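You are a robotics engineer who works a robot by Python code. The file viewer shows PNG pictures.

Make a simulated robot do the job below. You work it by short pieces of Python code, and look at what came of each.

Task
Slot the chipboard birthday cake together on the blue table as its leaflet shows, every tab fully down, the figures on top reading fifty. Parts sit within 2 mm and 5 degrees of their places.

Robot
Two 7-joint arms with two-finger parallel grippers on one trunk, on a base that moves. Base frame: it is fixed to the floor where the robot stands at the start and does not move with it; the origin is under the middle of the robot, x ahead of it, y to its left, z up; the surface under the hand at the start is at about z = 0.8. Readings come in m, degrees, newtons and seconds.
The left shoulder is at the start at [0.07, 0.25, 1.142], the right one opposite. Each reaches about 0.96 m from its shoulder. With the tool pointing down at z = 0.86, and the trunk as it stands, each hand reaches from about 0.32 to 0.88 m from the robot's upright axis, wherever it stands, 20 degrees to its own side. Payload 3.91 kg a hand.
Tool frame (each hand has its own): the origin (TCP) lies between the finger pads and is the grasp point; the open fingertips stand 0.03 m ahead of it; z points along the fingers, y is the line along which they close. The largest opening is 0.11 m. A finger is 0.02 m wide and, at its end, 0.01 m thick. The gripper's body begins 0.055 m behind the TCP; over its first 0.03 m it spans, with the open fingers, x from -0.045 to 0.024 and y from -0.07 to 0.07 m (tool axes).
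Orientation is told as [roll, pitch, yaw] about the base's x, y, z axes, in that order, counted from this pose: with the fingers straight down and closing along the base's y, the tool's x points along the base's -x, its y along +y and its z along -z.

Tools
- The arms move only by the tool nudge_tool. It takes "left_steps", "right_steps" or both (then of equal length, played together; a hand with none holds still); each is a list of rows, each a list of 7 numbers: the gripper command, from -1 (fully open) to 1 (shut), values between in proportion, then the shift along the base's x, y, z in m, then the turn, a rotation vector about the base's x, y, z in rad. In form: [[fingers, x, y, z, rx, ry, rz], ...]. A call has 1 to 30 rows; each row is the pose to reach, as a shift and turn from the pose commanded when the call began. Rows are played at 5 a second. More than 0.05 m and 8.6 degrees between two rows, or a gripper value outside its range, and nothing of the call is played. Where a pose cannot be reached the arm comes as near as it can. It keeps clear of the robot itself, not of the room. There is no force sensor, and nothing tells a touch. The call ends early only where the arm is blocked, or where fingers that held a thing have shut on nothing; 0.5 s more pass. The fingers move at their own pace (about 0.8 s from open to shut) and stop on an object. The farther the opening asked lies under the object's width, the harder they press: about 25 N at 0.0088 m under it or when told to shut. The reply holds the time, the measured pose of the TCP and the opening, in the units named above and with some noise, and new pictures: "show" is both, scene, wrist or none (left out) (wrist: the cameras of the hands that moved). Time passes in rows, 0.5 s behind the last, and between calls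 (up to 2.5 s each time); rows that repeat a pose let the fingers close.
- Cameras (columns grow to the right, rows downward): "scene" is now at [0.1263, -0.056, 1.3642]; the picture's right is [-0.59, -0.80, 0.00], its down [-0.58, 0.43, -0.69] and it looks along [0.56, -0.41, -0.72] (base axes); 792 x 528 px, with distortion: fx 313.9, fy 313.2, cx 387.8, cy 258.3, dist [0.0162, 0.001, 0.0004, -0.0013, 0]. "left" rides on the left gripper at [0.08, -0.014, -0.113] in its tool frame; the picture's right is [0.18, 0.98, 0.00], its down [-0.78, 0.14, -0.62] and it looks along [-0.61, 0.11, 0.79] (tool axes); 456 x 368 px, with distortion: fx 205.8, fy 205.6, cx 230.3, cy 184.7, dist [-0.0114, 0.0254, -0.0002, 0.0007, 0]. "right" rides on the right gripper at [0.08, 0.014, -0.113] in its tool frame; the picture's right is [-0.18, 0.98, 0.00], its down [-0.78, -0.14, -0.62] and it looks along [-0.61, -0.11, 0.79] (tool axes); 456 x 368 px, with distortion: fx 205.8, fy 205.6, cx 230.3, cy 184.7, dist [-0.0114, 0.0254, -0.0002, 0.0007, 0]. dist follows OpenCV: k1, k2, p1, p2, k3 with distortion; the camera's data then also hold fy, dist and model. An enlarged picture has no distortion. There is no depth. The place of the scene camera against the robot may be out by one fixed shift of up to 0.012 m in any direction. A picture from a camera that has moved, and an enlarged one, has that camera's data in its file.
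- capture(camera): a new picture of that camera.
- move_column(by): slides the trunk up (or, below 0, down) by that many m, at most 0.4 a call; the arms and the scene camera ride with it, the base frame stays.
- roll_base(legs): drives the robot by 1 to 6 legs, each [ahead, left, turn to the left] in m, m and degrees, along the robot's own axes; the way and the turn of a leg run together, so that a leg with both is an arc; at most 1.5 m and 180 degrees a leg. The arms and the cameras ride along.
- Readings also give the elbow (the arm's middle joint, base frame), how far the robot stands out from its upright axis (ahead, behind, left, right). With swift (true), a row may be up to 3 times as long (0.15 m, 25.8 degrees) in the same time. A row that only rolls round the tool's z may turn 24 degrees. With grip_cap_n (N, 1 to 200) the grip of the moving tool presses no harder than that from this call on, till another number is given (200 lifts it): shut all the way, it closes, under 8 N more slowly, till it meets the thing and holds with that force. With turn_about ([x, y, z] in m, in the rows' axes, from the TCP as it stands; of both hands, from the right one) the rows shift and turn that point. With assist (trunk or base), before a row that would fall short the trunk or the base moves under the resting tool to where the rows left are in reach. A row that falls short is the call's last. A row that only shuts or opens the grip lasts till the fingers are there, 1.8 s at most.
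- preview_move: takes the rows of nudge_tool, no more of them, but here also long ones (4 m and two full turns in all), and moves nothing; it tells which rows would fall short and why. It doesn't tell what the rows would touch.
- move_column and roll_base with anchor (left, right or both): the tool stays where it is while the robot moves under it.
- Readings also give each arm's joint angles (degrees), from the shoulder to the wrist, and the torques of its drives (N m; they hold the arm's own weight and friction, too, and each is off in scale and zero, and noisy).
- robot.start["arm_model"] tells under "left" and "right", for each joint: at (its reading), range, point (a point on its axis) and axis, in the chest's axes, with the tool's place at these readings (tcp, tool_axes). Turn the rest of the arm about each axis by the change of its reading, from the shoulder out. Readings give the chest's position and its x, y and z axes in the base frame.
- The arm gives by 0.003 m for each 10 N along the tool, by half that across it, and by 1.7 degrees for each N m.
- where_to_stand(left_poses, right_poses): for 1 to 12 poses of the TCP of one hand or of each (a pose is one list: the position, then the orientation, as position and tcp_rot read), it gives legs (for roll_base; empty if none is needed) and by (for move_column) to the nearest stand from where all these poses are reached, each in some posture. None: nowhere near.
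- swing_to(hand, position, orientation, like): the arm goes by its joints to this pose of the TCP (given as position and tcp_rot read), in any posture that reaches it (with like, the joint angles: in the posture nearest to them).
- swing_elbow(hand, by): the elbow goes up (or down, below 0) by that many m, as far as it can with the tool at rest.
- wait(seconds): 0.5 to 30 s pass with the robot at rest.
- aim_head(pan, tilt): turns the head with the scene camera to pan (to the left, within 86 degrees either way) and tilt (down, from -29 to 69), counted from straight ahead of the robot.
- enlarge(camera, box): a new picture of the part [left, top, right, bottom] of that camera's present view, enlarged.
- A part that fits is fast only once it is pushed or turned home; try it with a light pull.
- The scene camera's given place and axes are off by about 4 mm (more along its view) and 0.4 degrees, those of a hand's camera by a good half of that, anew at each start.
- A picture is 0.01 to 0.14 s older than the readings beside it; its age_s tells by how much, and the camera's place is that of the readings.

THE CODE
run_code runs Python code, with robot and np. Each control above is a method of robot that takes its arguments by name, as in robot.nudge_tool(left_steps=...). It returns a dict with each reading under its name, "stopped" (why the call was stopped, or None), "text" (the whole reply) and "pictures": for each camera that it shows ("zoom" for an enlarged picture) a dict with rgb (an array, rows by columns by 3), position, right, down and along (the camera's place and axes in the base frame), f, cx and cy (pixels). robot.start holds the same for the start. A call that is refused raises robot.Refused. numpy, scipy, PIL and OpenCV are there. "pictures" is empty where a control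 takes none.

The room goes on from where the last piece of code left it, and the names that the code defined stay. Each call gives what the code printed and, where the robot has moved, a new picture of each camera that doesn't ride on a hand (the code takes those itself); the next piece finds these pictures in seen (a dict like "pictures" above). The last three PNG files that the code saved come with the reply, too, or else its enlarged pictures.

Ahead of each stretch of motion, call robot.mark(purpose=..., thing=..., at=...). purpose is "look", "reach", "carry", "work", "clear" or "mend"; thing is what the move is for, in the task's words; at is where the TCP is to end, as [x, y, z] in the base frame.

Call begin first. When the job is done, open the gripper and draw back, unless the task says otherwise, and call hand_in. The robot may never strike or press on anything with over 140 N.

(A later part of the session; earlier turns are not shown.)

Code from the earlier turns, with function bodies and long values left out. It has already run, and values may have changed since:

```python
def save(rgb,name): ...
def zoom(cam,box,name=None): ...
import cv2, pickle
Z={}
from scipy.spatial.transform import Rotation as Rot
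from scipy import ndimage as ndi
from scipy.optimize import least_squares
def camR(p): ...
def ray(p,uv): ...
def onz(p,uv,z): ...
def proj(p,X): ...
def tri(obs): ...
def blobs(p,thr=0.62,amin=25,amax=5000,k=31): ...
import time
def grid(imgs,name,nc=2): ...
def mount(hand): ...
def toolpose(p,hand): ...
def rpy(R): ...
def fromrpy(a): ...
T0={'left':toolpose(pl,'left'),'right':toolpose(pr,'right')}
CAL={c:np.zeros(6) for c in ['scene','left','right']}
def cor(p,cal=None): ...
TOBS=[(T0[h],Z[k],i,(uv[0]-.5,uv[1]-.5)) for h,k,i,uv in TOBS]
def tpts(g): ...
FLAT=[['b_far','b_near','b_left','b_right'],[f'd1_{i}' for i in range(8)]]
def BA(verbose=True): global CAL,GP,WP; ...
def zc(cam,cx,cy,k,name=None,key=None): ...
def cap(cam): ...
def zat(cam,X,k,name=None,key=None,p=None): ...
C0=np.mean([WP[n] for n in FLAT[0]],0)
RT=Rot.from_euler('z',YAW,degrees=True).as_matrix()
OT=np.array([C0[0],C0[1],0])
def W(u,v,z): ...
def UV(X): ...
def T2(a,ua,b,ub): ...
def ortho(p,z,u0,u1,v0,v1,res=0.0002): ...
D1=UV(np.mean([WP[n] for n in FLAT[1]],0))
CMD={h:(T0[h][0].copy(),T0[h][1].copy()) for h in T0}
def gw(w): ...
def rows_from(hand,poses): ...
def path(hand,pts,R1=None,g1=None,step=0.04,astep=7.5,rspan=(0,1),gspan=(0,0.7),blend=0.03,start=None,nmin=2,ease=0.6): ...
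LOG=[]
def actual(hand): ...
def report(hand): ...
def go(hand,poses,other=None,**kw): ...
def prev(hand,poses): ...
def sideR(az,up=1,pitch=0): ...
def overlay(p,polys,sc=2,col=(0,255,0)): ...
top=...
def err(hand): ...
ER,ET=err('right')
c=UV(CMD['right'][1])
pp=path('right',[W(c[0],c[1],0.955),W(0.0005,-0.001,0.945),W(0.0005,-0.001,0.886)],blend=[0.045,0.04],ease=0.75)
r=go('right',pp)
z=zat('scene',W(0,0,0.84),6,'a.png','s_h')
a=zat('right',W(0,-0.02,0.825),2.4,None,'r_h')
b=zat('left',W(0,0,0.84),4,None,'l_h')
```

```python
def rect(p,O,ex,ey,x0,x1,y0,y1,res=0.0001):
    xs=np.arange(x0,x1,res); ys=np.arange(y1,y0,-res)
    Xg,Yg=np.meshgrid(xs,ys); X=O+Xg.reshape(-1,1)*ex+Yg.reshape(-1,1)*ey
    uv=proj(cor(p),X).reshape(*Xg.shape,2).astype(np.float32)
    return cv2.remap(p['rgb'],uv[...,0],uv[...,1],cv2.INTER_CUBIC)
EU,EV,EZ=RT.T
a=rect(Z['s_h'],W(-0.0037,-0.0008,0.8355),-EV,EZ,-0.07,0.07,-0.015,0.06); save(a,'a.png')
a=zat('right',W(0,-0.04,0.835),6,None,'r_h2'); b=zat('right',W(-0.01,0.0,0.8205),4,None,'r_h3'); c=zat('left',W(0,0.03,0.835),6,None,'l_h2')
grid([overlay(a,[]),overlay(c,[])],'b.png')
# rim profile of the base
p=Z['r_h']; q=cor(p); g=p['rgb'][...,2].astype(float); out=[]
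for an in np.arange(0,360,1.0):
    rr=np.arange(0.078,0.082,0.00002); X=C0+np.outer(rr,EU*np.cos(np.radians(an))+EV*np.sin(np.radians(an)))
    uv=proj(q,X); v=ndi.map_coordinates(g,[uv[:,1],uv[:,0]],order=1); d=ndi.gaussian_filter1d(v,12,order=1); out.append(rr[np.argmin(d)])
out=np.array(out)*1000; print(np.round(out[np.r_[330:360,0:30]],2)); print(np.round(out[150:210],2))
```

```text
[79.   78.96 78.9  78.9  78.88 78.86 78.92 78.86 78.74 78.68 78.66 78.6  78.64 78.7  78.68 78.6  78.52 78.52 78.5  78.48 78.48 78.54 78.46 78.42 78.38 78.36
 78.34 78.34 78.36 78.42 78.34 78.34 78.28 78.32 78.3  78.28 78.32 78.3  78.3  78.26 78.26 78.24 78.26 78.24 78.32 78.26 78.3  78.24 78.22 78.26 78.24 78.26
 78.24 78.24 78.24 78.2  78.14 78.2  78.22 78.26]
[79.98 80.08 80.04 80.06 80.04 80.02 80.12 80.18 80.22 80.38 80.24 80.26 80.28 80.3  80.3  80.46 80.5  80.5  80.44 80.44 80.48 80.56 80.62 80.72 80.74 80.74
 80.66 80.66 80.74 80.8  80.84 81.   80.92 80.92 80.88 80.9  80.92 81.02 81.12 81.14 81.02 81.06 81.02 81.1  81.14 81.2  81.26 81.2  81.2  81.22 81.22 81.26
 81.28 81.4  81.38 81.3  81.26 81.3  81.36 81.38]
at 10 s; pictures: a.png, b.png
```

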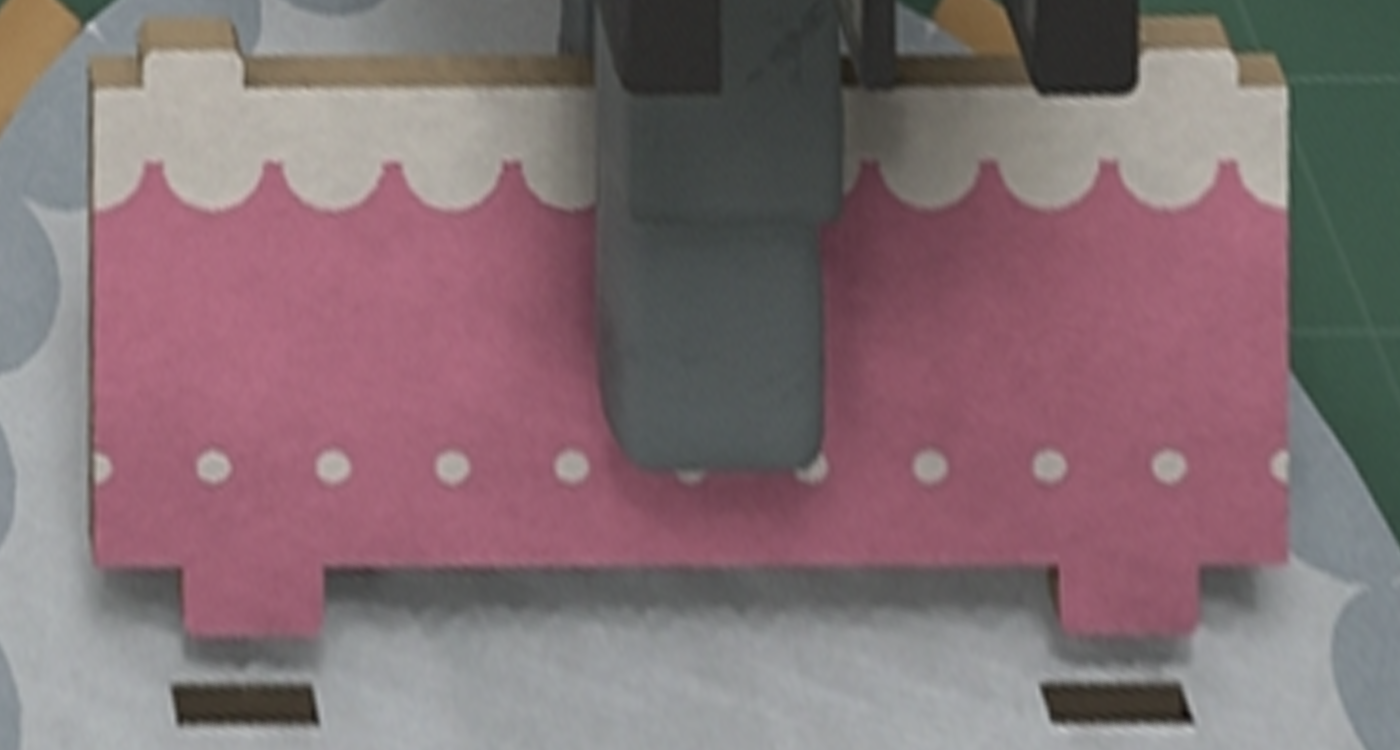

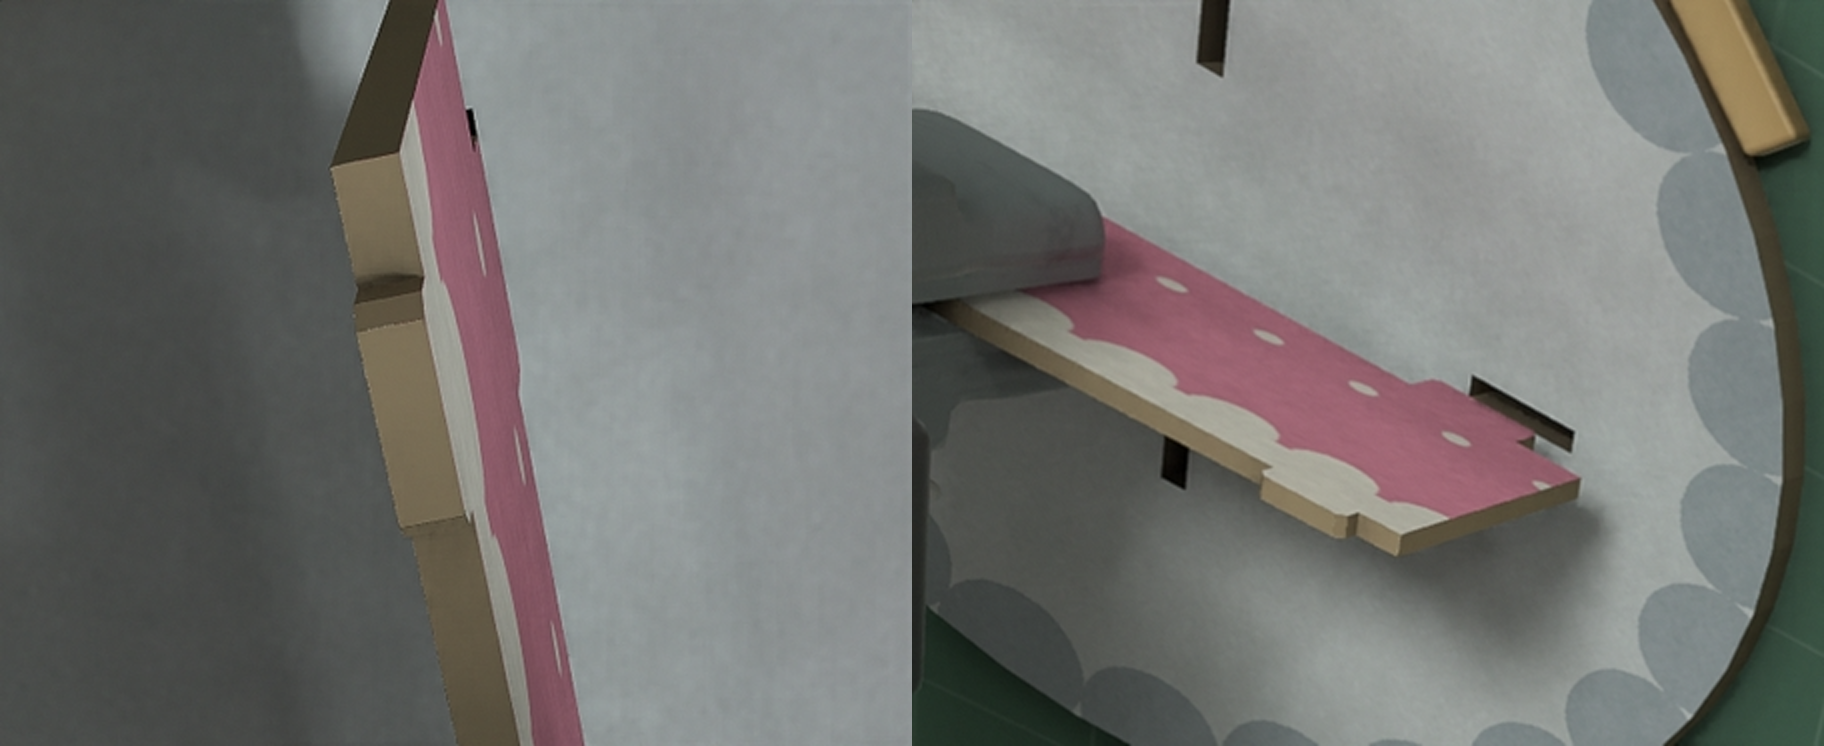

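```python
from scipy.spatial import cKDTree
def inpoly(P,L):
    a=L;b=np.roll(L,-1,0); x=P[:,0:1];y=P[:,1:2]
    with np.errstate(divide='ignore',invalid='ignore'):
        c=((a[:,1]>y)!=(b[:,1]>y))&(x<(b[:,0]-a[:,0])*(y-a[:,1])/(b[:,1]-a[:,1])+a[:,0])
    return c.sum(1)%2==1
class Part:
    def __init__(s,loops,w0,w1,caps=(0,1),ds=0.7):
        s.loops=[np.array(l,float)/1000 for l in loops]; s.w=(w0/1000,w1/1000)
        s.A=np.vstack(s.loops); s.B=np.vstack([np.roll(l,-1,0) for l in s.loops])
        X=[];T=[];I=[];LP=[];k=0
        for li,l in enumerate(s.loops):
            smooth=len(l)>=90
            for c in caps:
                for a,b in zip(l,np.roll(l,-1,0)):
                    L=np.linalg.norm(b-a)
                    if not smooth: k+=1
                    if L<0.0015: continue
                    n=1 if smooth else max(1,int(L*1000/(ds if L<0.016 else 2*ds)))
                    for f in (np.arange(n)+.5)/n: X.append([*(a+(b-a)*f),s.w[c]]);T.append([*(b-a)/L,0]);I.append(k);LP.append(li)
                k+=1
            if not smooth and li==0:
                for a in l:
                    k+=1
                    for f in (0.3,0.5,0.7): X.append([*a,s.w[0]+f*(s.w[1]-s.w[0])]);T.append([0,0,1]);I.append(k);LP.append(li)
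        s.X,s.T,s.I,s.LP=np.array(X),np.array(T),np.array(I),np.array(LP)
    def hits(s,pose,X,o,eps=0.0002):
        R,t=pose; P=(X-t)@R; D=(o-t)@R-P; D/=np.linalg.norm(D,axis=1)[:,None]; h=np.zeros(len(P),bool)
        with np.errstate(divide='ignore',invalid='ignore'):
            for w in s.w:
                tt=(w-P[:,2])/D[:,2]; Q=P[:,:2]+tt[:,None]*D[:,:2]; ins=np.zeros(len(P),bool)
                for l in s.loops: ins^=inpoly(Q,l)
                h|=ins&(tt>eps)
            E=s.B-s.A; den=D[:,0:1]*E[:,1]-D[:,1:2]*E[:,0]; dx=s.A[:,0]-P[:,0:1]; dy=s.A[:,1]-P[:,1:2]
            tt=(dx*E[:,1]-dy*E[:,0])/den; uu=(dx*D[:,1:2]-dy*D[:,0:1])/den; w=P[:,2:3]+tt*D[:,2:3]
            h|=((tt>eps)&(uu>=0)&(uu<=1)&(w>s.w[0])&(w<s.w[1])).any(1)
        return h
def rectl(x,y,w,h): return [(x-w/2,y-h/2),(x-w/2,y+h/2),(x+w/2,y+h/2),(x+w/2,y-h/2)]
def circ(r,n=144): return [(r*np.cos(a),r*np.sin(a)) for a in np.arange(n)*2*np.pi/n]
def wall(L,H,bx,bw,bl,tx,tw,tl,notch,ch=0.8,nw=3.4):
    h=[]
    if notch=='b': h+=[(nw/2,H/2),(nw/2,0)]
    h+=[(bx-bw/2,0),(bx-bw/2,-bl+ch),(bx-bw/2+ch,-bl),(bx+bw/2-ch,-bl),(bx+bw/2,-bl+ch),(bx+bw/2,0),(L/2,0),(L/2,H),(tx+tw/2,H),(tx+tw/2,H+tl-ch),(tx+tw/2-ch,H+tl),(tx-tw/2+ch,H+tl),(tx-tw/2,H+tl-ch),(tx-tw/2,H)]
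    if notch=='t': h+=[(nw/2,H),(nw/2,H/2)]
    return Part([h+[(-x,y) for x,y in h[::-1]]],-1.5,1.5)
SH={'base':Part([circ(80),rectl(0,44,3.4,14.4),rectl(0,-44,3.4,14.4),rectl(29,0,14.4,3.4),rectl(-29,0,14.4,3.4)],-9,0,caps=(1,)),
    'pink':wall(120,48,44,14,7,50,10,4,'t'),'purple':wall(120,48,29,14,7,41,10,4,'b'),
    'd1':Part([circ(67)]+[rectl(0,y,3.4,10.4) for y in (50,26,-26,-50)]+[rectl(x,0,10.4,3.4) for x in (41,16,-16,-41)],-4.5,0,caps=(1,))}
RWALL=np.array([-EV,EZ,-EU]).T; RCROSS=np.array([-EU,EZ,EV]).T
def gboxes(hand,w):
    s=1 if hand=='right' else -1; yy=max(0.058,w/2+0.019)
    return [((-.012,w/2-.0002,-.056),(.012,w/2+.016,.031)),((-.012,-w/2-.016,-.056),(.012,-w/2+.0002,.031)),((-.026,-yy,-.105),(.026,yy,-.054)),((-.048,-.026,-.12),(-.02,.026,-.06)),((-.04,-.04,-.26),(.04,.04,-.105)),((.04,s*.0144-.022,-.155),(.12,s*.0144+.022,-.095))]
def boxhit(pose,lo,hi,X,o):
    R,t=pose; P=(X-t)@R; O=(o-t)@R
    if np.all(O>lo) and np.all(O<hi): return np.zeros(len(X),bool)
    D=O-P+1e-12; a=(np.array(lo)-P)/D; b=(np.array(hi)-P)/D
    t0=np.minimum(a,b).max(1); t1=np.maximum(a,b).min(1); return (t1>np.maximum(t0,0))&(t0<1)
POSE={}
class Snap:
    def __init__(s,pics,keys,tools=None,widths=None,occ=()):
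        s.pics=pics; s.keys=list(keys); s.occ=list(occ); s.tools=tools or {h:actual(h) for h in ('left','right')}
        s.widths=widths or {h:LOG[-1][h+'_gripper_width'] for h in ('left','right')}
        s.jit={c:np.zeros(6) for c in {p['cam'] for p in pics}}; s.m=[]; s.boxes=[]
        for p in pics: p['R']=camR(p); p['sm']=cv2.GaussianBlur(p['rgb'].astype(np.float32),(0,0),0.6)
    def cam(s,p,cal=None,jit=None):
        e=(cal or CAL)[p['cam']]+(jit or s.jit)[p['cam']]
        return p['R']@Rot.from_rotvec(e[3:]).as_matrix(),p['position']+p['R']@e[:3]
    def visible(s,p):
        Rc,o=s.cam(p); H,Wd=p['rgb'].shape[:2]; out=[]
        for k in s.keys:
            sh=SH[k[0]]; R,t=POSE[k]; X=sh.X@R.T+t; uv=pj(p,Rc,o,X); tv=pj(p,Rc,o,X+1e-4*sh.T@R.T)-uv
            ok=(uv[:,0]>3)&(uv[:,0]<Wd-4)&(uv[:,1]>3)&(uv[:,1]<H-4)&((X-o)@Rc[:,2]>0.01); i=np.nonzero(ok)[0]
            for k2 in s.keys+s.occ:
                if len(i): i=i[~SH[k2[0]].hits(POSE[k2],X[i],o)]
            for h in s.tools:
                for lo,hi in gboxes(h,s.widths[h]):
                    if len(i): i=i[~boxhit(s.tools[h],lo,hi,X[i],o)]
            for po,lo,hi in s.boxes:
                if len(i): i=i[~boxhit(po,lo,hi,X[i],o)]
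            tv=tv[i]/np.linalg.norm(tv[i],axis=1)[:,None]
            out.append((k,i,uv[i],tv))
        return out
    def match(s,rng,thr=3.0):
        s.m=[]
        for p in s.pics:
            V=s.visible(p); alluv=np.vstack([v[2] for v in V]); allid=np.concatenate([SH[v[0][0]].I[v[1]]+10000*j for j,v in enumerate(V)])
            if not len(alluv): continue
            tree=cKDTree(alluv)
            for j,(k,i,uv,tv) in enumerate(V):
                if not len(i): continue
                ids=SH[k[0]].I[i]+10000*j; nb=tree.query_ball_point(uv,3.0)
                free=np.array([np.all(allid[b]==d) for b,d in zip(nb,ids)])
                n=np.c_[-tv[:,1],tv[:,0]]; ss=np.arange(-rng-1,rng+1.01,0.25); prof=0
                for off in (-1,0,1):
                    Q=(uv[:,None]+ss[None,:,None]*n[:,None]+off*tv[:,None])
                    prof=prof+np.stack([ndi.map_coordinates(p['sm'][...,c],[Q[...,1],Q[...,0]],order=1,mode='nearest') for c in range(3)],-1)/3
                g=np.linalg.norm(ndi.gaussian_filter1d(prof,2.5,axis=1,order=1,mode='nearest'),axis=2)*4
                pk=(g[:,1:-1]>g[:,:-2])&(g[:,1:-1]>=g[:,2:])&(g[:,1:-1]>thr)&(np.abs(ss[1:-1])<=rng)
                sc=np.where(pk,np.sqrt(g[:,1:-1])*np.exp(-0.5*(ss[1:-1]/(0.7*rng))**2),0); b=sc.argmax(1)+1; ok=(sc.max(1)>0)&free
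                ar=np.arange(len(b)); y0,y1,y2=g[ar,b-1],g[ar,b],g[ar,b+1]; d=ss[b]+0.25*0.5*(y0-y2)/(y0-2*y1+y2-1e-9)
                w=np.clip(y1/15,0.2,1.0)
                if ok.any(): s.m.append((p,k,i[ok],(uv+d[:,None]*n)[ok],n[ok],w[ok]))
def pj(p,Rc,o,X):
    q=(X-o)@Rc; return np.c_[p['f']*q[:,0]/q[:,2]+p['cx'],p['f']*q[:,1]/q[:,2]+p['cy']]
def upd(pose,d): return Rot.from_rotvec(RT@d[3:]).as_matrix()@pose[0],pose[1]+RT@d[:3]
def pdiff(a,b): return np.r_[(a[1]-b[1])@RT,Rot.from_matrix(a[0]@b[0].T).as_rotvec()@RT]
def fmt(d): return 'mm '+str(np.round(d[:3]*1000,2))+' deg '+str(np.round(np.degrees(d[3:]),2))
def fit(snaps,free,prior={},rngs=(8,5,3,2,1.5),cal=False,jit=(0.0002,0.0003),verbose=True,sig=1.5):
    global CAL,GP
    cams=['scene','left','right']
    for rng in rngs:
        for s in snaps: s.match(rng)
        J=[(s,c) for s in snaps for c in s.jit]; nf=6*len(free); nj=6*len(J)
        x0=np.r_[np.zeros(nf),np.concatenate([s.jit[c] for s,c in J])]
        if cal: x0=np.r_[x0,np.concatenate([CAL[c] for c in cams]),GP]
        def unpack(x):
            po=dict(POSE)
            for a,k in enumerate(free): po[k]=upd(POSE[k],x[6*a:6*a+6])
            jt={id(s):{} for s in snaps}
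            for a,(s,c) in enumerate(J): jt[id(s)][c]=x[nf+6*a:nf+6*a+6]
            ca={c:x[nf+nj+6*a:nf+nj+6*a+6] for a,c in enumerate(cams)} if cal else CAL
            return po,jt,ca
        cs=max(0.4,rng/4)
        def f(x,raw=False):
            po,jt,ca=unpack(x); r=[]
            for s in snaps:
                for p,k,i,uv,n,w in s.m:
                    Rc,o=s.cam(p,ca,jt[id(s)]); R,t=po[k]; e=((pj(p,Rc,o,SH[k[0]].X[i]@R.T+t)-uv)*n).sum(1)
                    r.append(e if raw else w*np.sign(e)*cs*np.sqrt(np.log1p((e/cs)**2))/sig)
            if raw: return r
            r.append((x[nf:nf+nj].reshape(-1,6)/np.repeat(jit,3)).ravel())
            for k in free:
                if k in prior: r.append(pdiff(po[k],prior[k][0])/np.array(prior[k][1]))
                else: r.append(pdiff(po[k],POSE[k])/np.repeat([0.005,0.05],3))
            if cal:
                g=x[-7:]; tp=tpts(g)
                for (R,t),p,i,uv in TOBS:
                    e=ca[p['cam']]; Rp=p.setdefault('R',camR(p)) if 'R' not in p else p['R']
                    r.append((pj(p,Rp@Rot.from_rotvec(e[3:]).as_matrix(),p['position']+Rp@e[:3],(R@tp[i]+t)[None])[0]-uv)/(1.0 if i<4 else 1.5))
                r.append(ca['scene']/np.repeat([.008,.007],3)); r+= [ca[c]/np.repeat([.0025,.004],3) for c in cams[1:]]
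                r.append([(g[5]-0.055)/0.0005,(g[6]-0.03)/0.002])
            return np.concatenate(r)
        so=least_squares(f,x0,x_scale=0.001,max_nfev=12,diff_step=None)
        raw=f(so.x,True); po,jt,ca=unpack(so.x); POSE.update(po)
        for s in snaps: s.jit=jt[id(s)]
        if cal: CAL=ca; GP=so.x[-7:]
    cov=np.linalg.inv(so.jac.T@so.jac); sd=np.sqrt(np.diag(cov))
    if verbose:
        print(' | '.join(f"{m[0]['cam'][0]}:{m[1][0]} n{len(e)} {1.48*np.median(np.abs(e)):.2f}" for m,e in zip([m for s in snaps for m in s.m],raw)))
        for a,k in enumerate(free): print(k,fmt(pdiff(POSE[k],(NOMR(k),OT))),' sd',fmt(sd[6*a:6*a+6]))
        if cal:
            for a,c in enumerate(cams): print(c,fmt(CAL[c]),'sd',fmt(sd[nf+nj+6*a:nf+nj+6*a+6]))
            print(GP)
    return cov
def NOMR(k):
    R=POSE[k][0]; return max([RT,RWALL,RCROSS],key=lambda Q:np.trace(Q.T@R))
def show(s,p,sc=2):
    im=cv2.resize(p['rgb'],None,fx=sc,fy=sc,interpolation=cv2.INTER_CUBIC)
    for k,i,uv,tv in s.visible(p):
        for q in (uv+.5)*sc-.5: cv2.circle(im,tuple(int(v) for v in np.round(q*16)),18,(0,255,0),-1,cv2.LINE_AA,4)
    return im
POSE[('base',0)]=(RT,C0.copy()); POSE[('d1',0)]=(RT,W(*D1))
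S0=Snap([Z[k] for k in ['s_base','r_base','l_base','s_d1','l_d1']],[('base',0),('d1',0)],tools=T0,widths={'left':.11,'right':.11})
FL=[1,1,1,0.0002,0.0002,1]
t=time.time(); fit([S0],[('base',0),('d1',0)],prior={k:(POSE[k],FL) for k in S0.keys},rngs=(3,2)); print(time.time()-t)
POSE[('pink',1)]=(RWALL,W(-0.0015,0.0,0.838))
S1=Snap([Z[k] for k in ['s_h','r_h','l_h','r_h2','r_h3','l_h2']],[('base',0)],occ=[('pink',1)])
t=time.time(); fit([S1],[],rngs=(12,8,4,2),jit=(0.002,0.003)); print(time.time()-t)
for c in S1.jit: print(c,fmt(S1.jit[c]))
grid([show(S1,Z['r_h']),show(S1,Z['l_h'])],'a.png')
```

```text
s:base n282 0.24 | s:d1 n66 0.19 | r:base n237 0.26 | l:base n238 0.32 | l:d1 n55 0.29 | s:base n47 0.21 | s:d1 n353 0.23 | l:base n30 0.20 | l:d1 n296 0.34
('base', 0) mm [  0.22   0.03 820.29] deg [-0.   -0.    0.02]  sd mm [0.17 0.16 0.22] deg [0.01 0.01 0.07]
('d1', 0) mm [-25.11 194.9  846.32] deg [-0.   -0.    0.06]  sd mm [0.19 0.16 0.27] deg [0.01 0.01 0.06]
0.2812385559082031
s:base n221 0.18 | r:base n172 0.24 | l:base n165 0.31 | r:base n85 0.27 | l:base n109 0.21
0.1863231658935547
right mm [-1.49  1.29  0.05] deg [-0.03  0.05  0.01]
scene mm [-0.15 -0.49 -0.63] deg [-0.04  0.01  0.01]
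left mm [-0.39  0.67  0.39] deg [ 0.1   0.04 -0.01]
at 10 s; pictures: a.png
```

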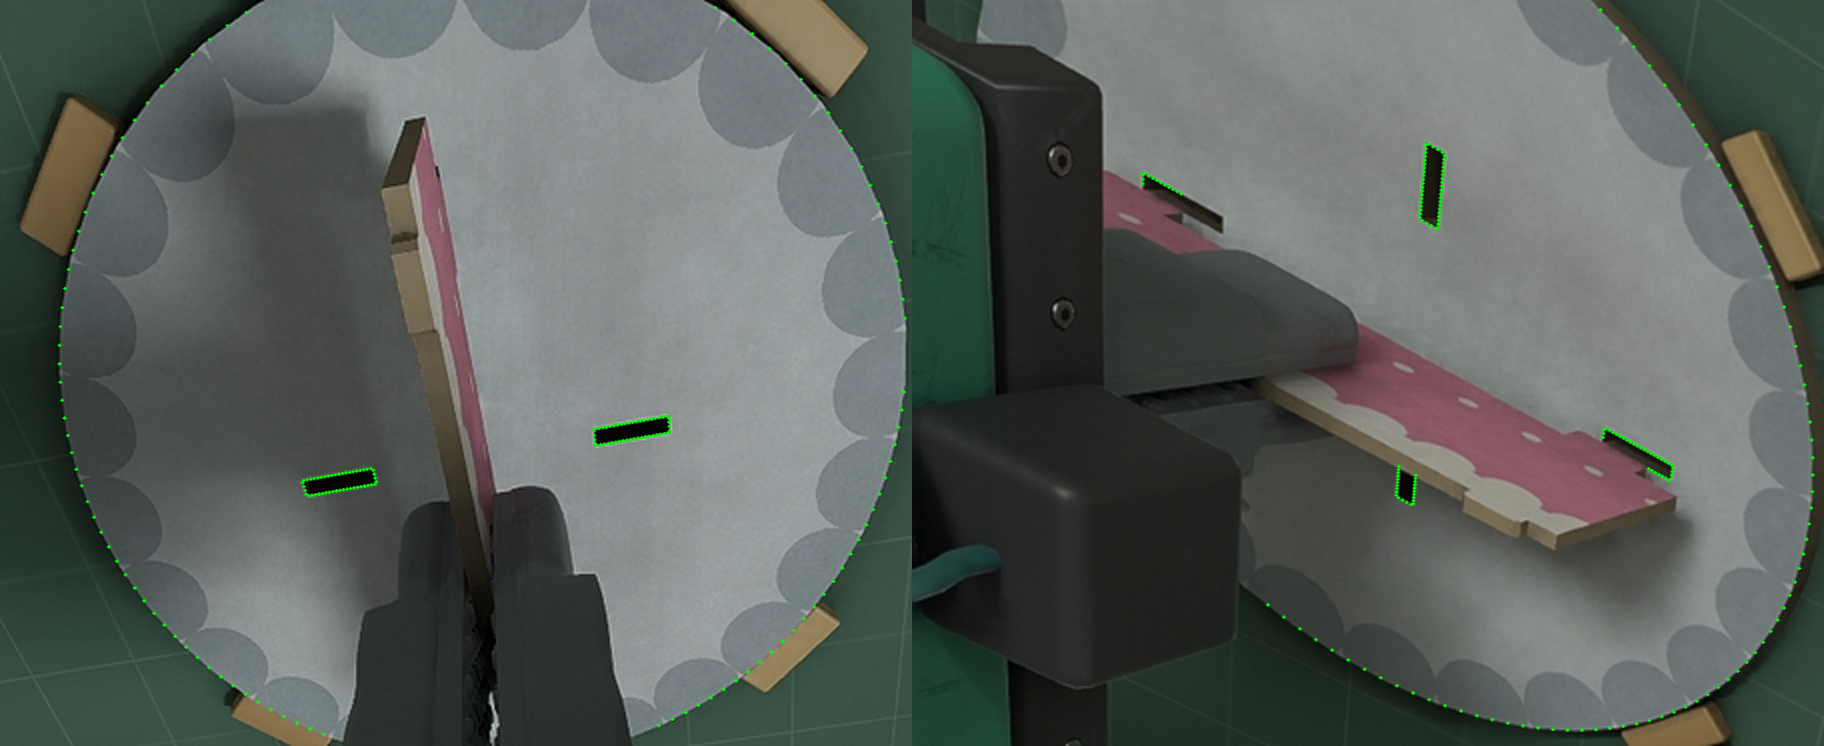

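```python
PR={k:(POSE[k],FL) for k in S0.keys}
fit([S0,S1],[('base',0),('d1',0)],prior=PR,rngs=(2,2,1.5),cal=True,jit=(0.00005,0.0001))
for s in (S0,S1):
    for c in s.jit: print(c,fmt(s.jit[c]))
print(T2('s_h',(237,217),'l_h2',((1398-912)/2,536/2)),T2('s_h',(556,150),'r_h2',(200,76)))
```

```text
s:base n282 0.24 | s:d1 n65 0.22 | r:base n237 0.35 | l:base n237 0.37 | l:d1 n55 0.29 | s:base n47 0.22 | s:d1 n356 0.26 | l:base n30 0.14 | l:d1 n296 0.41 | s:base n221 0.25 | r:base n194 0.37 | l:base n180 0.37 | r:base n14 0.85 | r:base n84 0.28 | l:base n117 0.38
('base', 0) mm [ -0.67  -0.56 818.87] deg [-0.    0.    0.15]  sd mm [0.11 0.16 1.33] deg [0.01 0.01 0.06]
('d1', 0) mm [-26.09 194.62 844.93] deg [-0.    0.    0.12]  sd mm [0.24 0.16 1.35] deg [0.01 0.01 0.08]
scene mm [10.38 -9.31 -0.69] deg [-0.4  -0.35  0.07] sd mm [0.48 0.96 0.97] deg [0.04 0.05 0.03]
left mm [2.06 2.   4.83] deg [0.05 0.03 0.21] sd mm [0.11 0.82 1.07] deg [0.05 0.04 0.03]
right mm [-1.92  2.03  1.17] deg [0.34 0.01 0.13] sd mm [0.09 0.82 1.06] deg [0.06 0.04 0.04]
[ 0.0224 -0.064   0.025   0.0457  0.0095  0.0552  0.0287]
right mm [-0.01 -0.02 -0.01] deg [ 0. -0. -0.]
scene mm [ 0.01 -0.   -0.01] deg [0. 0. 0.]
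left mm [ 0.02 -0.02  0.01] deg [0. 0. 0.]
right mm [-0.02  0.05  0.01] deg [-0. -0. -0.]
scene mm [ 0.01  0.01 -0.  ] deg [-0.  0.  0.]
left mm [-0.03  0.01 -0.  ] deg [-0. -0. -0.]
(array([-0.0023,  0.059 ,  0.8835]), [0.15, 0.15]) (array([-0.0035, -0.0606,  0.8844]), [0.23, 0.23])
at 10 s; pictures: none, as the robot has not moved
```

```python
def resid(s):
    for p,k,i,uv,n,w in s.m:
        if len(i)<60: continue
        Rc,o=s.cam(p); R,t=POSE[k]; sh=SH[k[0]]; X=sh.X[i]@R.T+t; u0=pj(p,Rc,o,X)
        out=np.cross(sh.T[i],[0,0,1.])@R.T; dd=((pj(p,Rc,o,X+0.001*out)-u0)*n).sum(1); sg=np.sign(dd)
        e=((uv-u0)*n).sum(1)*sg; nn=n*sg[:,None]; txt=''
        for li in np.unique(sh.LP[i]):
            m=sh.LP[i]==li
            if m.sum()<15: continue
            A=np.c_[nn[m],np.ones(m.sum())]; c=np.linalg.lstsq(A,e[m],rcond=None)[0]; txt+=f' L{li}{np.round(c,2)} {np.std(e[m]-A@c):.2f}'
        print(p['cam'],k[0],round(p['f']),txt)
resid(S0);resid(S1)
```

```text
scene base 1866  L0[-0.02 -0.05 -0.13] 0.21 L1[ 1.9014e+10 -4.3064e+09  6.8725e+06] 0.02 L2[-3.7272e+09  8.4414e+08 -1.3471e+06] 0.03 L3[-0.12 -0.03  0.17] 0.03 L4[-0.1  -0.18  0.17] 0.03
scene d1 1866  L0[ 0.42 -0.14 -0.43] 0.10 L4[0.03 0.05 0.2 ] 0.03
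right base 665  L0[ 0.15 -0.03 -0.25] 0.16 L1[-0.08  0.15  0.21] 0.06 L2[0.24 0.27 0.19] 0.04 L3[ 7.0758e+09 -1.2792e+10 -3.4424e+07] 0.04 L4[-1.8000e+10  3.2542e+10  8.7570e+07] 0.04
left base 626  L0[-0.11  0.01  0.23] 0.11 L1[6.9080e+09 3.8027e+09 8.8233e+06] 0.05 L2[-0.42 -0.35  0.23] 0.05 L3[ 1.2688e+08 -1.4575e+09 -4.0283e+06] 0.04 L4[-0.16 -0.28  0.24] 0.06
scene d1 1866  L0[ 0.07  0.04 -0.21] 0.19 L1[0.1  0.19 0.2 ] 0.04 L2[0.02 0.1  0.2 ] 0.05 L3[ 0.04 -0.09  0.2 ] 0.04 L4[ 0.06 -0.06  0.2 ] 0.03 L5[0.11 0.2  0.22] 0.04 L6[0.03 0.14 0.12] 0.05 L7[-0.03 -0.01  0.13] 0.06 L8[-0.08 -0.08  0.14] 0.06
left d1 616  L0[0.1  0.02 0.34] 0.12 L1[-7.1412e+09 -4.0368e+09 -1.0150e+07] 0.03 L2[-4.6684e+10 -2.6389e+10 -6.6355e+07] 0.02 L3[-4.9064e+10 -2.7735e+10 -6.9739e+07] 0.02 L4[-3.4860e+09 -1.9705e+09 -4.9549e+06] 0.04 L5[-8.2971e+09  2.0620e+10  5.6270e+07] 0.02 L6[-2.2438e+10  5.5763e+10  1.5217e+08] 0.03 L7[ 1.6104e+10 -4.0022e+10 -1.0922e+08] 0.02 L8[-8.6157e+09  2.1412e+10  5.8431e+07] 0.09
scene base 1864  L0[-0.02  0.01 -0.17] 0.25 L1[-1.4284e+09  3.2281e+08 -5.1835e+05] 0.03 L2[ 2.3880e+10 -5.3968e+09  8.6658e+06] 0.04 L4[-0.18 -0.15  0.15] 0.03
right base 493  L0[ 0.39 -0.65  0.38] 0.36 L2[ 7.9109e+11  4.2119e+12 -5.2696e+09] 0.38 L3[ 0.5  -0.17  0.15] 0.04 L4[ 0.97 -0.31  0.21] 0.06
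left base 836  L0[-0.11 -0.11  0.35] 0.13 L1[ 0.03 -0.01  0.28] 0.15 L2[-0.63 -0.96  0.41] 0.18 L3[-0.25 -0.15  0.22] 0.03 L4[-0.11 -0.5   0.21] 0.06
right base 822  L3[ 1.09 -0.26  0.14] 0.06 L4[ 1.78 -0.47  0.22] 0.04
left base 1249  L0[ 0.22 -0.3   0.28] 0.15 L1[ 0.45 -0.23  0.34] 0.19 L3[-0.17 -0.34  0.21] 0.04 L4[ 0.06 -0.65  0.17] 0.04
at 10 s; pictures: none, as the robot has not moved
```

```python
def prep(p):
    p['R']=camR(p); p['sm']=(255*(p['rgb'].astype(np.float32)/255)**2.2)
def _match(s,rng,thr=3.0):
    s.m=[]
    for p in s.pics:
        if not p.get('lin'): prep(p); p['lin']=True
        V=s.visible(p); alluv=np.vstack([v[2] for v in V]); allid=np.concatenate([SH[v[0][0]].I[v[1]]+10000*j for j,v in enumerate(V)])
        if not len(alluv): continue
        tree=cKDTree(alluv)
        for j,(k,i,uv,tv) in enumerate(V):
            if not len(i): continue
            ids=SH[k[0]].I[i]+10000*j; nb=tree.query_ball_point(uv,2.6)
            free=np.array([np.all(allid[b]==d) for b,d in zip(nb,ids)])
            n=np.c_[-tv[:,1],tv[:,0]]; ss=np.arange(-rng-2,rng+2.01,0.25); prof=0
            for off in (-0.7,0,0.7):
                Q=(uv[:,None]+ss[None,:,None]*n[:,None]+off*tv[:,None])
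                prof=prof+np.stack([ndi.map_coordinates(p['sm'][...,c],[Q[...,1],Q[...,0]],order=1,mode='nearest') for c in range(3)],-1)/3
            g=np.linalg.norm(ndi.gaussian_filter1d(prof,3.0,axis=1,order=1,mode='nearest'),axis=2)*4
            g=g*((prof.mean((1,2))/255+0.005)**(-0.545)/2.2)[:,None]
            pk=(g[:,1:-1]>g[:,:-2])&(g[:,1:-1]>=g[:,2:])&(g[:,1:-1]>thr)&(np.abs(ss[1:-1])<=rng)
            sc=np.where(pk,np.sqrt(g[:,1:-1])*np.exp(-0.5*(ss[1:-1]/(0.7*rng))**2),0); b=sc.argmax(1)+1; ok=(sc.max(1)>0)&free
            ar=np.arange(len(b)); y0,y1,y2=g[ar,b-1],g[ar,b],g[ar,b+1]; d=ss[b]+0.25*0.5*(y0-y2)/(y0-2*y1+y2-1e-9)
            w=np.clip(y1/15,0.2,1.0)
            if ok.any(): s.m.append((p,k,i[ok],(uv+d[:,None]*n)[ok],n[ok],w[ok]))
Snap.match=_match
def resid(s):
    for p,k,i,uv,n,w in s.m:
        if len(i)<60: continue
        Rc,o=s.cam(p); R,t=POSE[k]; sh=SH[k[0]]; X=sh.X[i]@R.T+t; u0=pj(p,Rc,o,X)
        out=np.cross(sh.T[i],[0,0,1.])@R.T; dd=((pj(p,Rc,o,X+0.001*out)-u0)*n).sum(1); sg=np.where(dd>=0,1,-1)
        e=((uv-u0)*n).sum(1)*sg; nn=n*sg[:,None]; txt=''
        for li in np.unique(sh.LP[i]):
            m=sh.LP[i]==li
            if m.sum()<15: continue
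            A=np.c_[nn[m],np.ones(m.sum())]; c=np.linalg.solve(A.T@A+0.1*np.eye(3),A.T@e[m]); txt+=f' L{li}{np.round(c,2)} {np.std(e[m]-A@c):.2f}'
        print(p['cam'],k[0],round(p['f']),txt)
POSE[('pink',1)]=upd((RWALL,W(-0.0014,-0.0008,0.836)),np.array([0,0,0,0,0,-0.005]))
fit([S0,S1],[('d1',0)],prior=PR,rngs=(3,2,1.5),jit=(0.002,0.003))
resid(S0);resid(S1)
for s in (S0,S1):
    for c in s.jit: print(c,fmt(s.jit[c]))
S1.keys=[('base',0),('pink',1)]; S1.occ=[]
fit([S1],[('pink',1)],rngs=(8,6,4,3,2,1.5),jit=(0.0005,0.001))
grid([show(S1,Z['r_h2']),show(S1,Z['l_h2'])],'a.png'); save(show(S1,Z['s_h']),'b.png')
```

```text
s:base n296 0.09 | s:d1 n65 0.11 | r:base n246 0.14 | l:base n246 0.12 | l:d1 n55 0.17 | s:base n50 0.13 | s:d1 n366 0.09 | l:base n30 0.13 | l:d1 n304 0.10 | s:base n235 0.11 | r:base n180 0.15 | l:base n183 0.18 | r:base n2 1.91 | r:base n85 0.15 | l:base n121 0.19
('d1', 0) mm [-26.16 194.67 845.03] deg [-0.   -0.    0.12]  sd mm [0.3  0.11 0.4 ] deg [0.01 0.01 0.08]
scene base 1866  L0[ 0.02 -0.   -0.02] 0.12 L1[-0.07  0.   -0.02] 0.04 L2[ 0.16 -0.01 -0.05] 0.04 L3[-0.05 -0.12 -0.04] 0.04 L4[ 0.04 -0.   -0.04] 0.03
scene d1 1866  L0[ 0.01  0.02 -0.03] 0.10 L4[0.11 0.07 0.01] 0.05
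right base 665  L0[ 0.07 -0.16 -0.06] 0.15 L1[-0.02  0.05  0.05] 0.07 L2[-0.01  0.09  0.05] 0.08 L3[-0.03 -0.02  0.1 ] 0.03 L4[ 0.12 -0.06  0.1 ] 0.05
left base 626  L0[0.04 0.05 0.03] 0.09 L1[-0.04  0.06  0.07] 0.05 L2[-0.19 -0.21  0.07] 0.05 L3[0.01 0.06 0.03] 0.07 L4[-0.01 -0.16  0.04] 0.08
scene d1 1866  L0[ 0.    0.   -0.06] 0.12 L1[-0.14  0.06 -0.01] 0.04 L2[-0.14  0.02  0.02] 0.05 L3[ 0.11 -0.12 -0.01] 0.04 L4[ 0.16 -0.04 -0.01] 0.04 L5[-0.   -0.05 -0.02] 0.05 L6[-0.03 -0.03 -0.02] 0.05 L7[-0.02 -0.01 -0.02] 0.06 L8[-0.01  0.08 -0.01] 0.05
left d1 616  L0[ 0.01 -0.06  0.03] 0.11 L1[-0.02  0.04  0.13] 0.03 L2[-0.01  0.02  0.08] 0.03 L3[ 0.01 -0.01  0.08] 0.03 L4[ 0.02 -0.03  0.11] 0.04 L5[-0.01 -0.01  0.07] 0.03 L6[-0.04 -0.02  0.01] 0.03 L7[-0.06 -0.02  0.01] 0.04 L8[-0.04 -0.01  0.04] 0.04
scene base 1864  L0[ 0.04  0.01 -0.04] 0.18 L1[-0.17  0.03 -0.04] 0.05 L2[ 0.26 -0.05 -0.02] 0.05 L4[-0.05 -0.01 -0.02] 0.05
right base 493  L0[-0.14 -0.23 -0.03] 0.21 L3[-0.05  0.    0.02] 0.08 L4[ 0.11 -0.03  0.05] 0.09
left base 836  L0[-0.13  0.09  0.03] 0.11 L1[-0.01  0.15  0.09] 0.12 L3[-0.12  0.01 -0.05] 0.11 L4[-0.07 -0.13  0.03] 0.10
right base 822  L3[0.2  0.02 0.03] 0.08 L4[ 0.43 -0.03  0.06] 0.08
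left base 1249  L0[ 0.17 -0.03 -0.14] 0.15 L1[ 0.34 -0.02  0.1 ] 0.22 L3[ 0.03 -0.14 -0.12] 0.09 L4[ 0.12 -0.25 -0.09] 0.05
right mm [-0.76 -0.35 -0.24] deg [-0.04  0.06  0.03]
scene mm [ 1.19  1.23 -0.51] deg [ 0.1  -0.09  0.07]
left mm [0.06 0.03 0.62] deg [ 0.06 -0.01 -0.02]
right mm [-0.67 -0.13  0.32] deg [-0.06  0.1   0.05]
scene mm [ 0.65  0.78 -0.74] deg [ 0.06 -0.04  0.04]
left mm [-0.33 -0.25  0.51] deg [ 0.01  0.   -0.03]
s:base n234 0.13 | s:pink n239 0.36 | r:base n177 0.17 | r:pink n208 0.33 | l:base n166 0.21 | l:pink n211 0.24 | r:base n2 1.62 | r:pink n188 0.31 | r:base n85 0.18 | r:pink n122 0.24 | l:base n106 0.24 | l:pink n236 0.29
('pink', 1) mm [ -1.48  -0.9  835.88] deg [-0.23  0.01 -0.07]  sd mm [0.06 0.08 0.12] deg [0.08 0.05 0.06]
at 10 s; pictures: a.png, b.png
```

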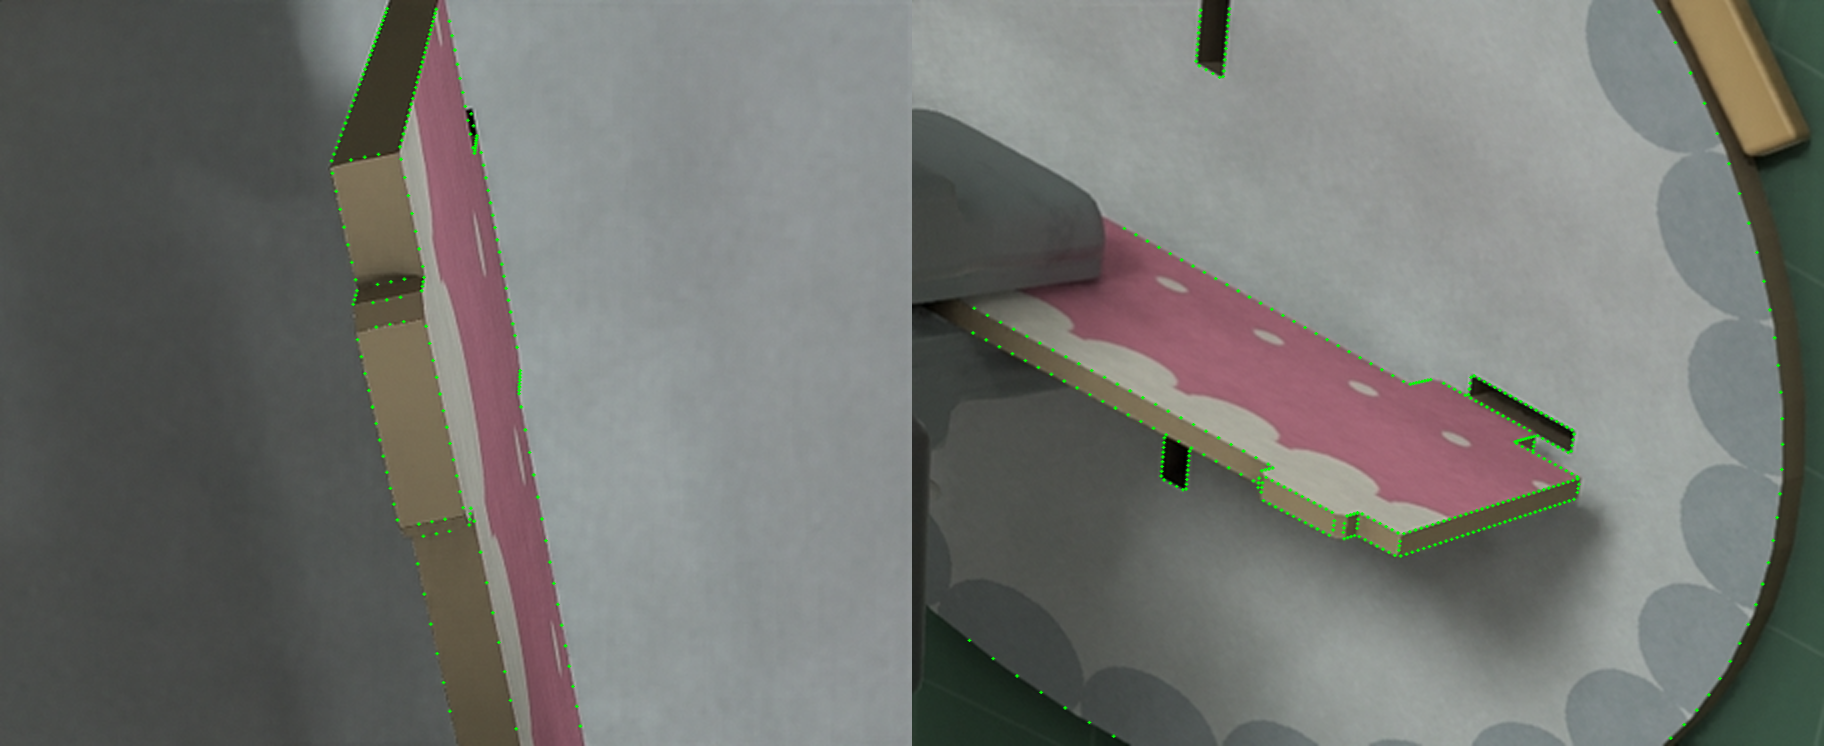

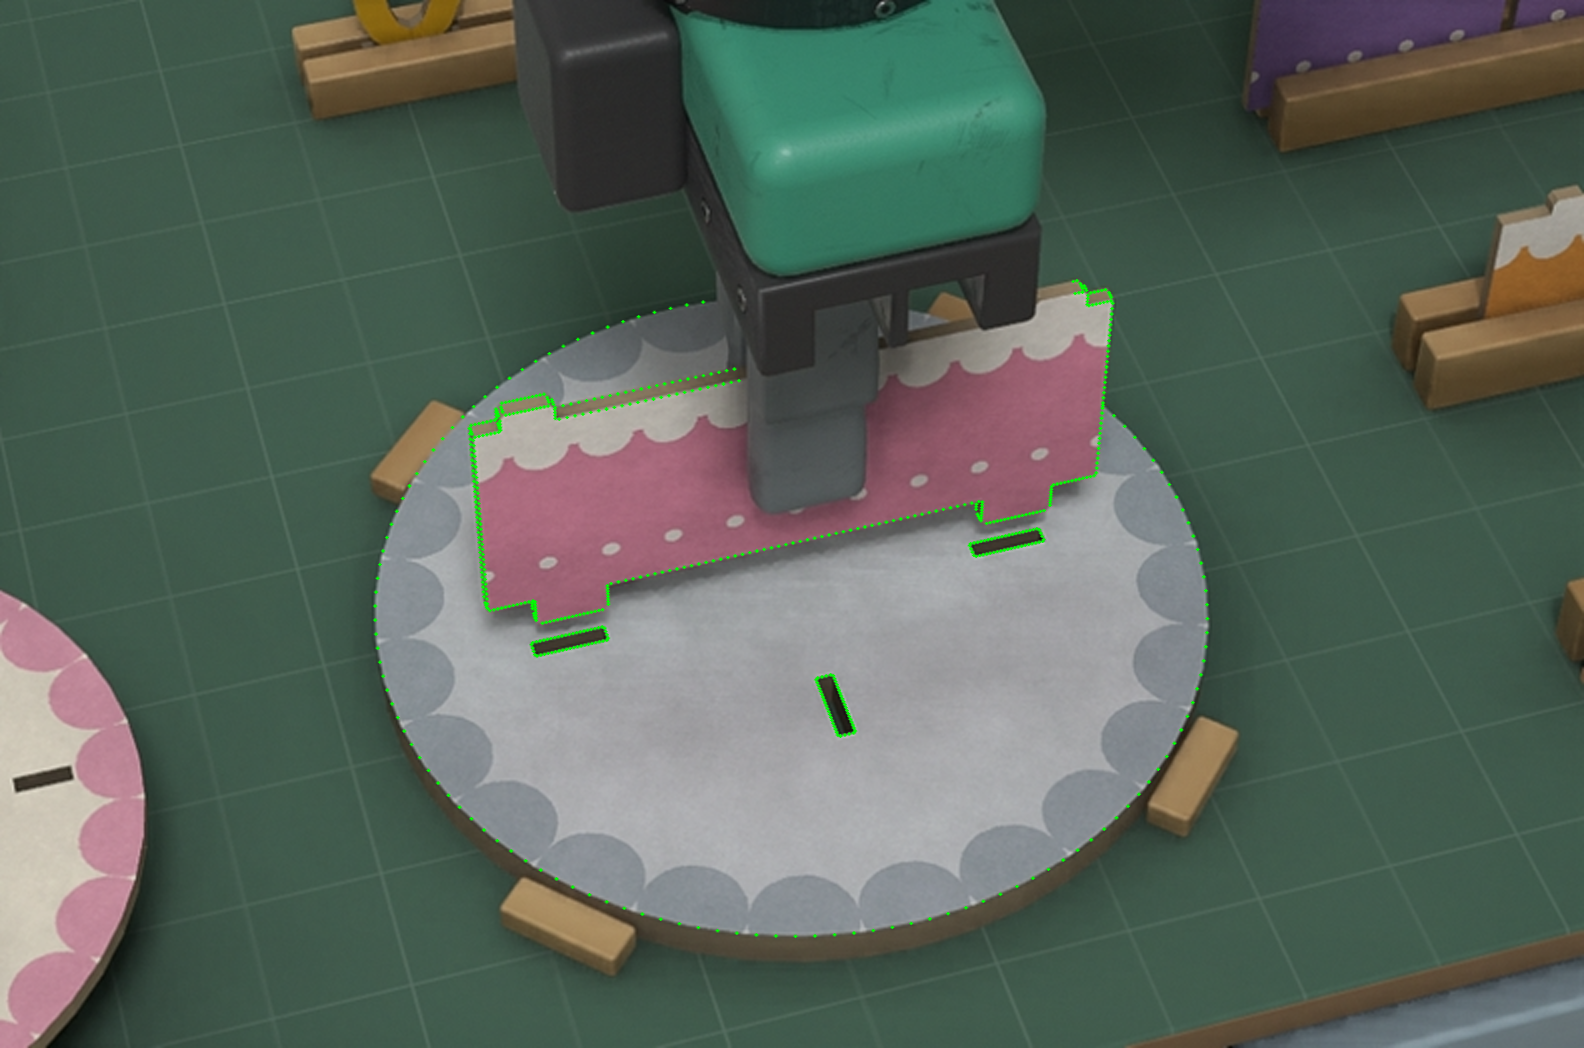

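```python
fit([S0,S1],[('base',0),('d1',0),('pink',1)],prior=PR,rngs=(2,1.5),cal=True,jit=(0.00015,0.0002),sig=1.0)
def mul(a,b): return a[0]@b[0],a[0]@b[1]+a[1]
def inv(a): return a[0].T,-a[0].T@a[1]
LW=RT.T@RWALL; LX=RT.T@RCROSS
def cmd_for(hand,cur,tgt):
    return mul(mul(tgt,inv(cur)),CMD[hand])
def raised(po,dz): return po[0],po[1]+np.array([0,0,dz])
TG=mul(POSE[('base',0)],(LW,np.zeros(3)))
print('off',fmt(pdiff(POSE[('pink',1)],TG)))
HELD=mul(inv(S1.tools['right']),POSE[('pink',1)]); print(HELD)
R,t=cmd_for('right',POSE[('pink',1)],raised(TG,0.0083))
r=go('right',path('right',[t],R1=R,nmin=3))
def shoot(spec):
    out=[];caps={}
    for cam,X,k in spec:
        if cam not in caps: caps[cam]=cap(cam)
        out.append(zat(cam,X,k,p=caps[cam]))
    return out
SPEC=[('scene',W(0,0,0.84),6),('right',W(0,-0.02,0.825),2.4),('right',W(0,-0.04,0.835),6),('right',W(-0.0,0,0.82),4),('left',W(0,0,0.84),4),('left',W(0,0.03,0.835),6)]
S2=Snap(shoot(SPEC),[('base',0),('pink',2)]); POSE[('pink',2)]=mul(S2.tools['right'],HELD)
print('pred off',fmt(pdiff(POSE[('pink',2)],TG)))
fit([S2],[('pink',2)],rngs=(4,3,2,1.5),sig=1.0)
print('off',fmt(pdiff(POSE[('pink',2)],TG)))
for c in S2.jit: print(c,fmt(S2.jit[c]),fmt(S1.jit[c]))
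grid([overlay(S2.pics[2],[]),overlay(S2.pics[5],[])],'a.png')
```

```text
s:base n296 0.11 | s:d1 n65 0.11 | r:base n246 0.19 | l:base n246 0.13 | l:d1 n55 0.17 | s:base n50 0.12 | s:d1 n366 0.09 | l:base n30 0.09 | l:d1 n304 0.12 | s:base n234 0.13 | s:pink n223 0.28 | r:base n177 0.15 | r:pink n207 0.32 | l:base n166 0.19 | l:pink n210 0.22 | r:base n2 1.45 | r:pink n187 0.24 | r:base n85 0.14 | r:pink n121 0.19 | l:base n106 0.29 | l:pink n237 0.24
('base', 0) mm [ -0.8   -0.55 819.68] deg [-0.   0.   0.1]  sd mm [0.16 0.15 1.28] deg [0.01 0.01 0.04]
('d1', 0) mm [-26.14 194.59 845.63] deg [-0.   -0.    0.11]  sd mm [0.22 0.15 1.29] deg [0.01 0.01 0.05]
('pink', 1) mm [ -1.62  -0.92 836.56] deg [-0.18  0.01 -0.08]  sd mm [0.15 0.16 1.28] deg [0.05 0.03 0.04]
scene mm [11.34 -8.1  -1.24] deg [-0.26 -0.43  0.14] sd mm [0.41 0.91 0.94] deg [0.03 0.04 0.03]
left mm [2.22 1.69 4.24] deg [-0.04 -0.    0.2 ] sd mm [0.09 0.79 1.03] deg [0.04 0.03 0.03]
right mm [-2.14  1.77  0.65] deg [0.27 0.08 0.22] sd mm [0.08 0.79 1.03] deg [0.04 0.04 0.03]
[ 0.023  -0.0644  0.025   0.0456  0.0095  0.0555  0.029 ]
off mm [-0.82 -0.37 16.88] deg [-0.17  0.01 -0.18]
(array([[ 1.    , -0.0009, -0.0016],
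       [ 0.0016, -0.0002,  1.    ],
       [-0.0009, -1.    , -0.0002]]), array([-0.0011, -0.0006,  0.0506]))
t 11.0 rows 3 stopped None width 0.0024 read [-0.0014 -0.0002  0.8772] [0.1, 0.1, 69.8]
 joints [-49.5, 129.5, 24.5, 117.2, 100.5, -51.7, -21.2] torq [11.08, 8.59, 8.25, -1.79, -0.11, 0.06, -0.09] elbow [0.2818, -0.5527, 1.2967] chest [0.0046, -0.0013, 1.141]
right act uvz [-0.002  -0.0012  0.879 ] rpy [ 0.1646  0.0677 69.8174] | act-cmd mm(uvz) [-3.2677 -0.4563  1.5408] deg [-0.2424  0.1728 -0.1294]
pred off mm [-0.69  0.37  8.72] deg [-0.12  0.18 -0.15]
s:base n160 0.14 | s:pink n206 0.15 | r:base n164 0.19 | r:pink n208 0.28 | r:pink n180 0.28 | r:base n81 0.22 | r:pink n103 0.12 | l:base n136 0.22 | l:pink n181 0.17 | l:base n87 0.22 | l:pink n216 0.23
('pink', 2) mm [ -1.29  -1.22 827.68] deg [-0.15  0.15  0.03]  sd mm [0.04 0.05 0.08] deg [0.05 0.03 0.03]
off mm [-0.49 -0.67  8.  ] deg [-0.15  0.15 -0.07]
right mm [-0.64 -0.39 -0.25] deg [ 0.   -0.02 -0.01] mm [-0.3   0.55  0.23] deg [-0.01  0.    0.  ]
scene mm [ 0.09  0.07 -0.13] deg [-0.    0.01 -0.  ] mm [ 0.12  0.09 -0.09] deg [-0.    0.01  0.  ]
left mm [-0.08  0.    0.1 ] deg [ 0.  0. -0.] mm [-0.11 -0.05  0.02] deg [-0. -0. -0.]
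at 11 s; pictures: scene, a.png
```

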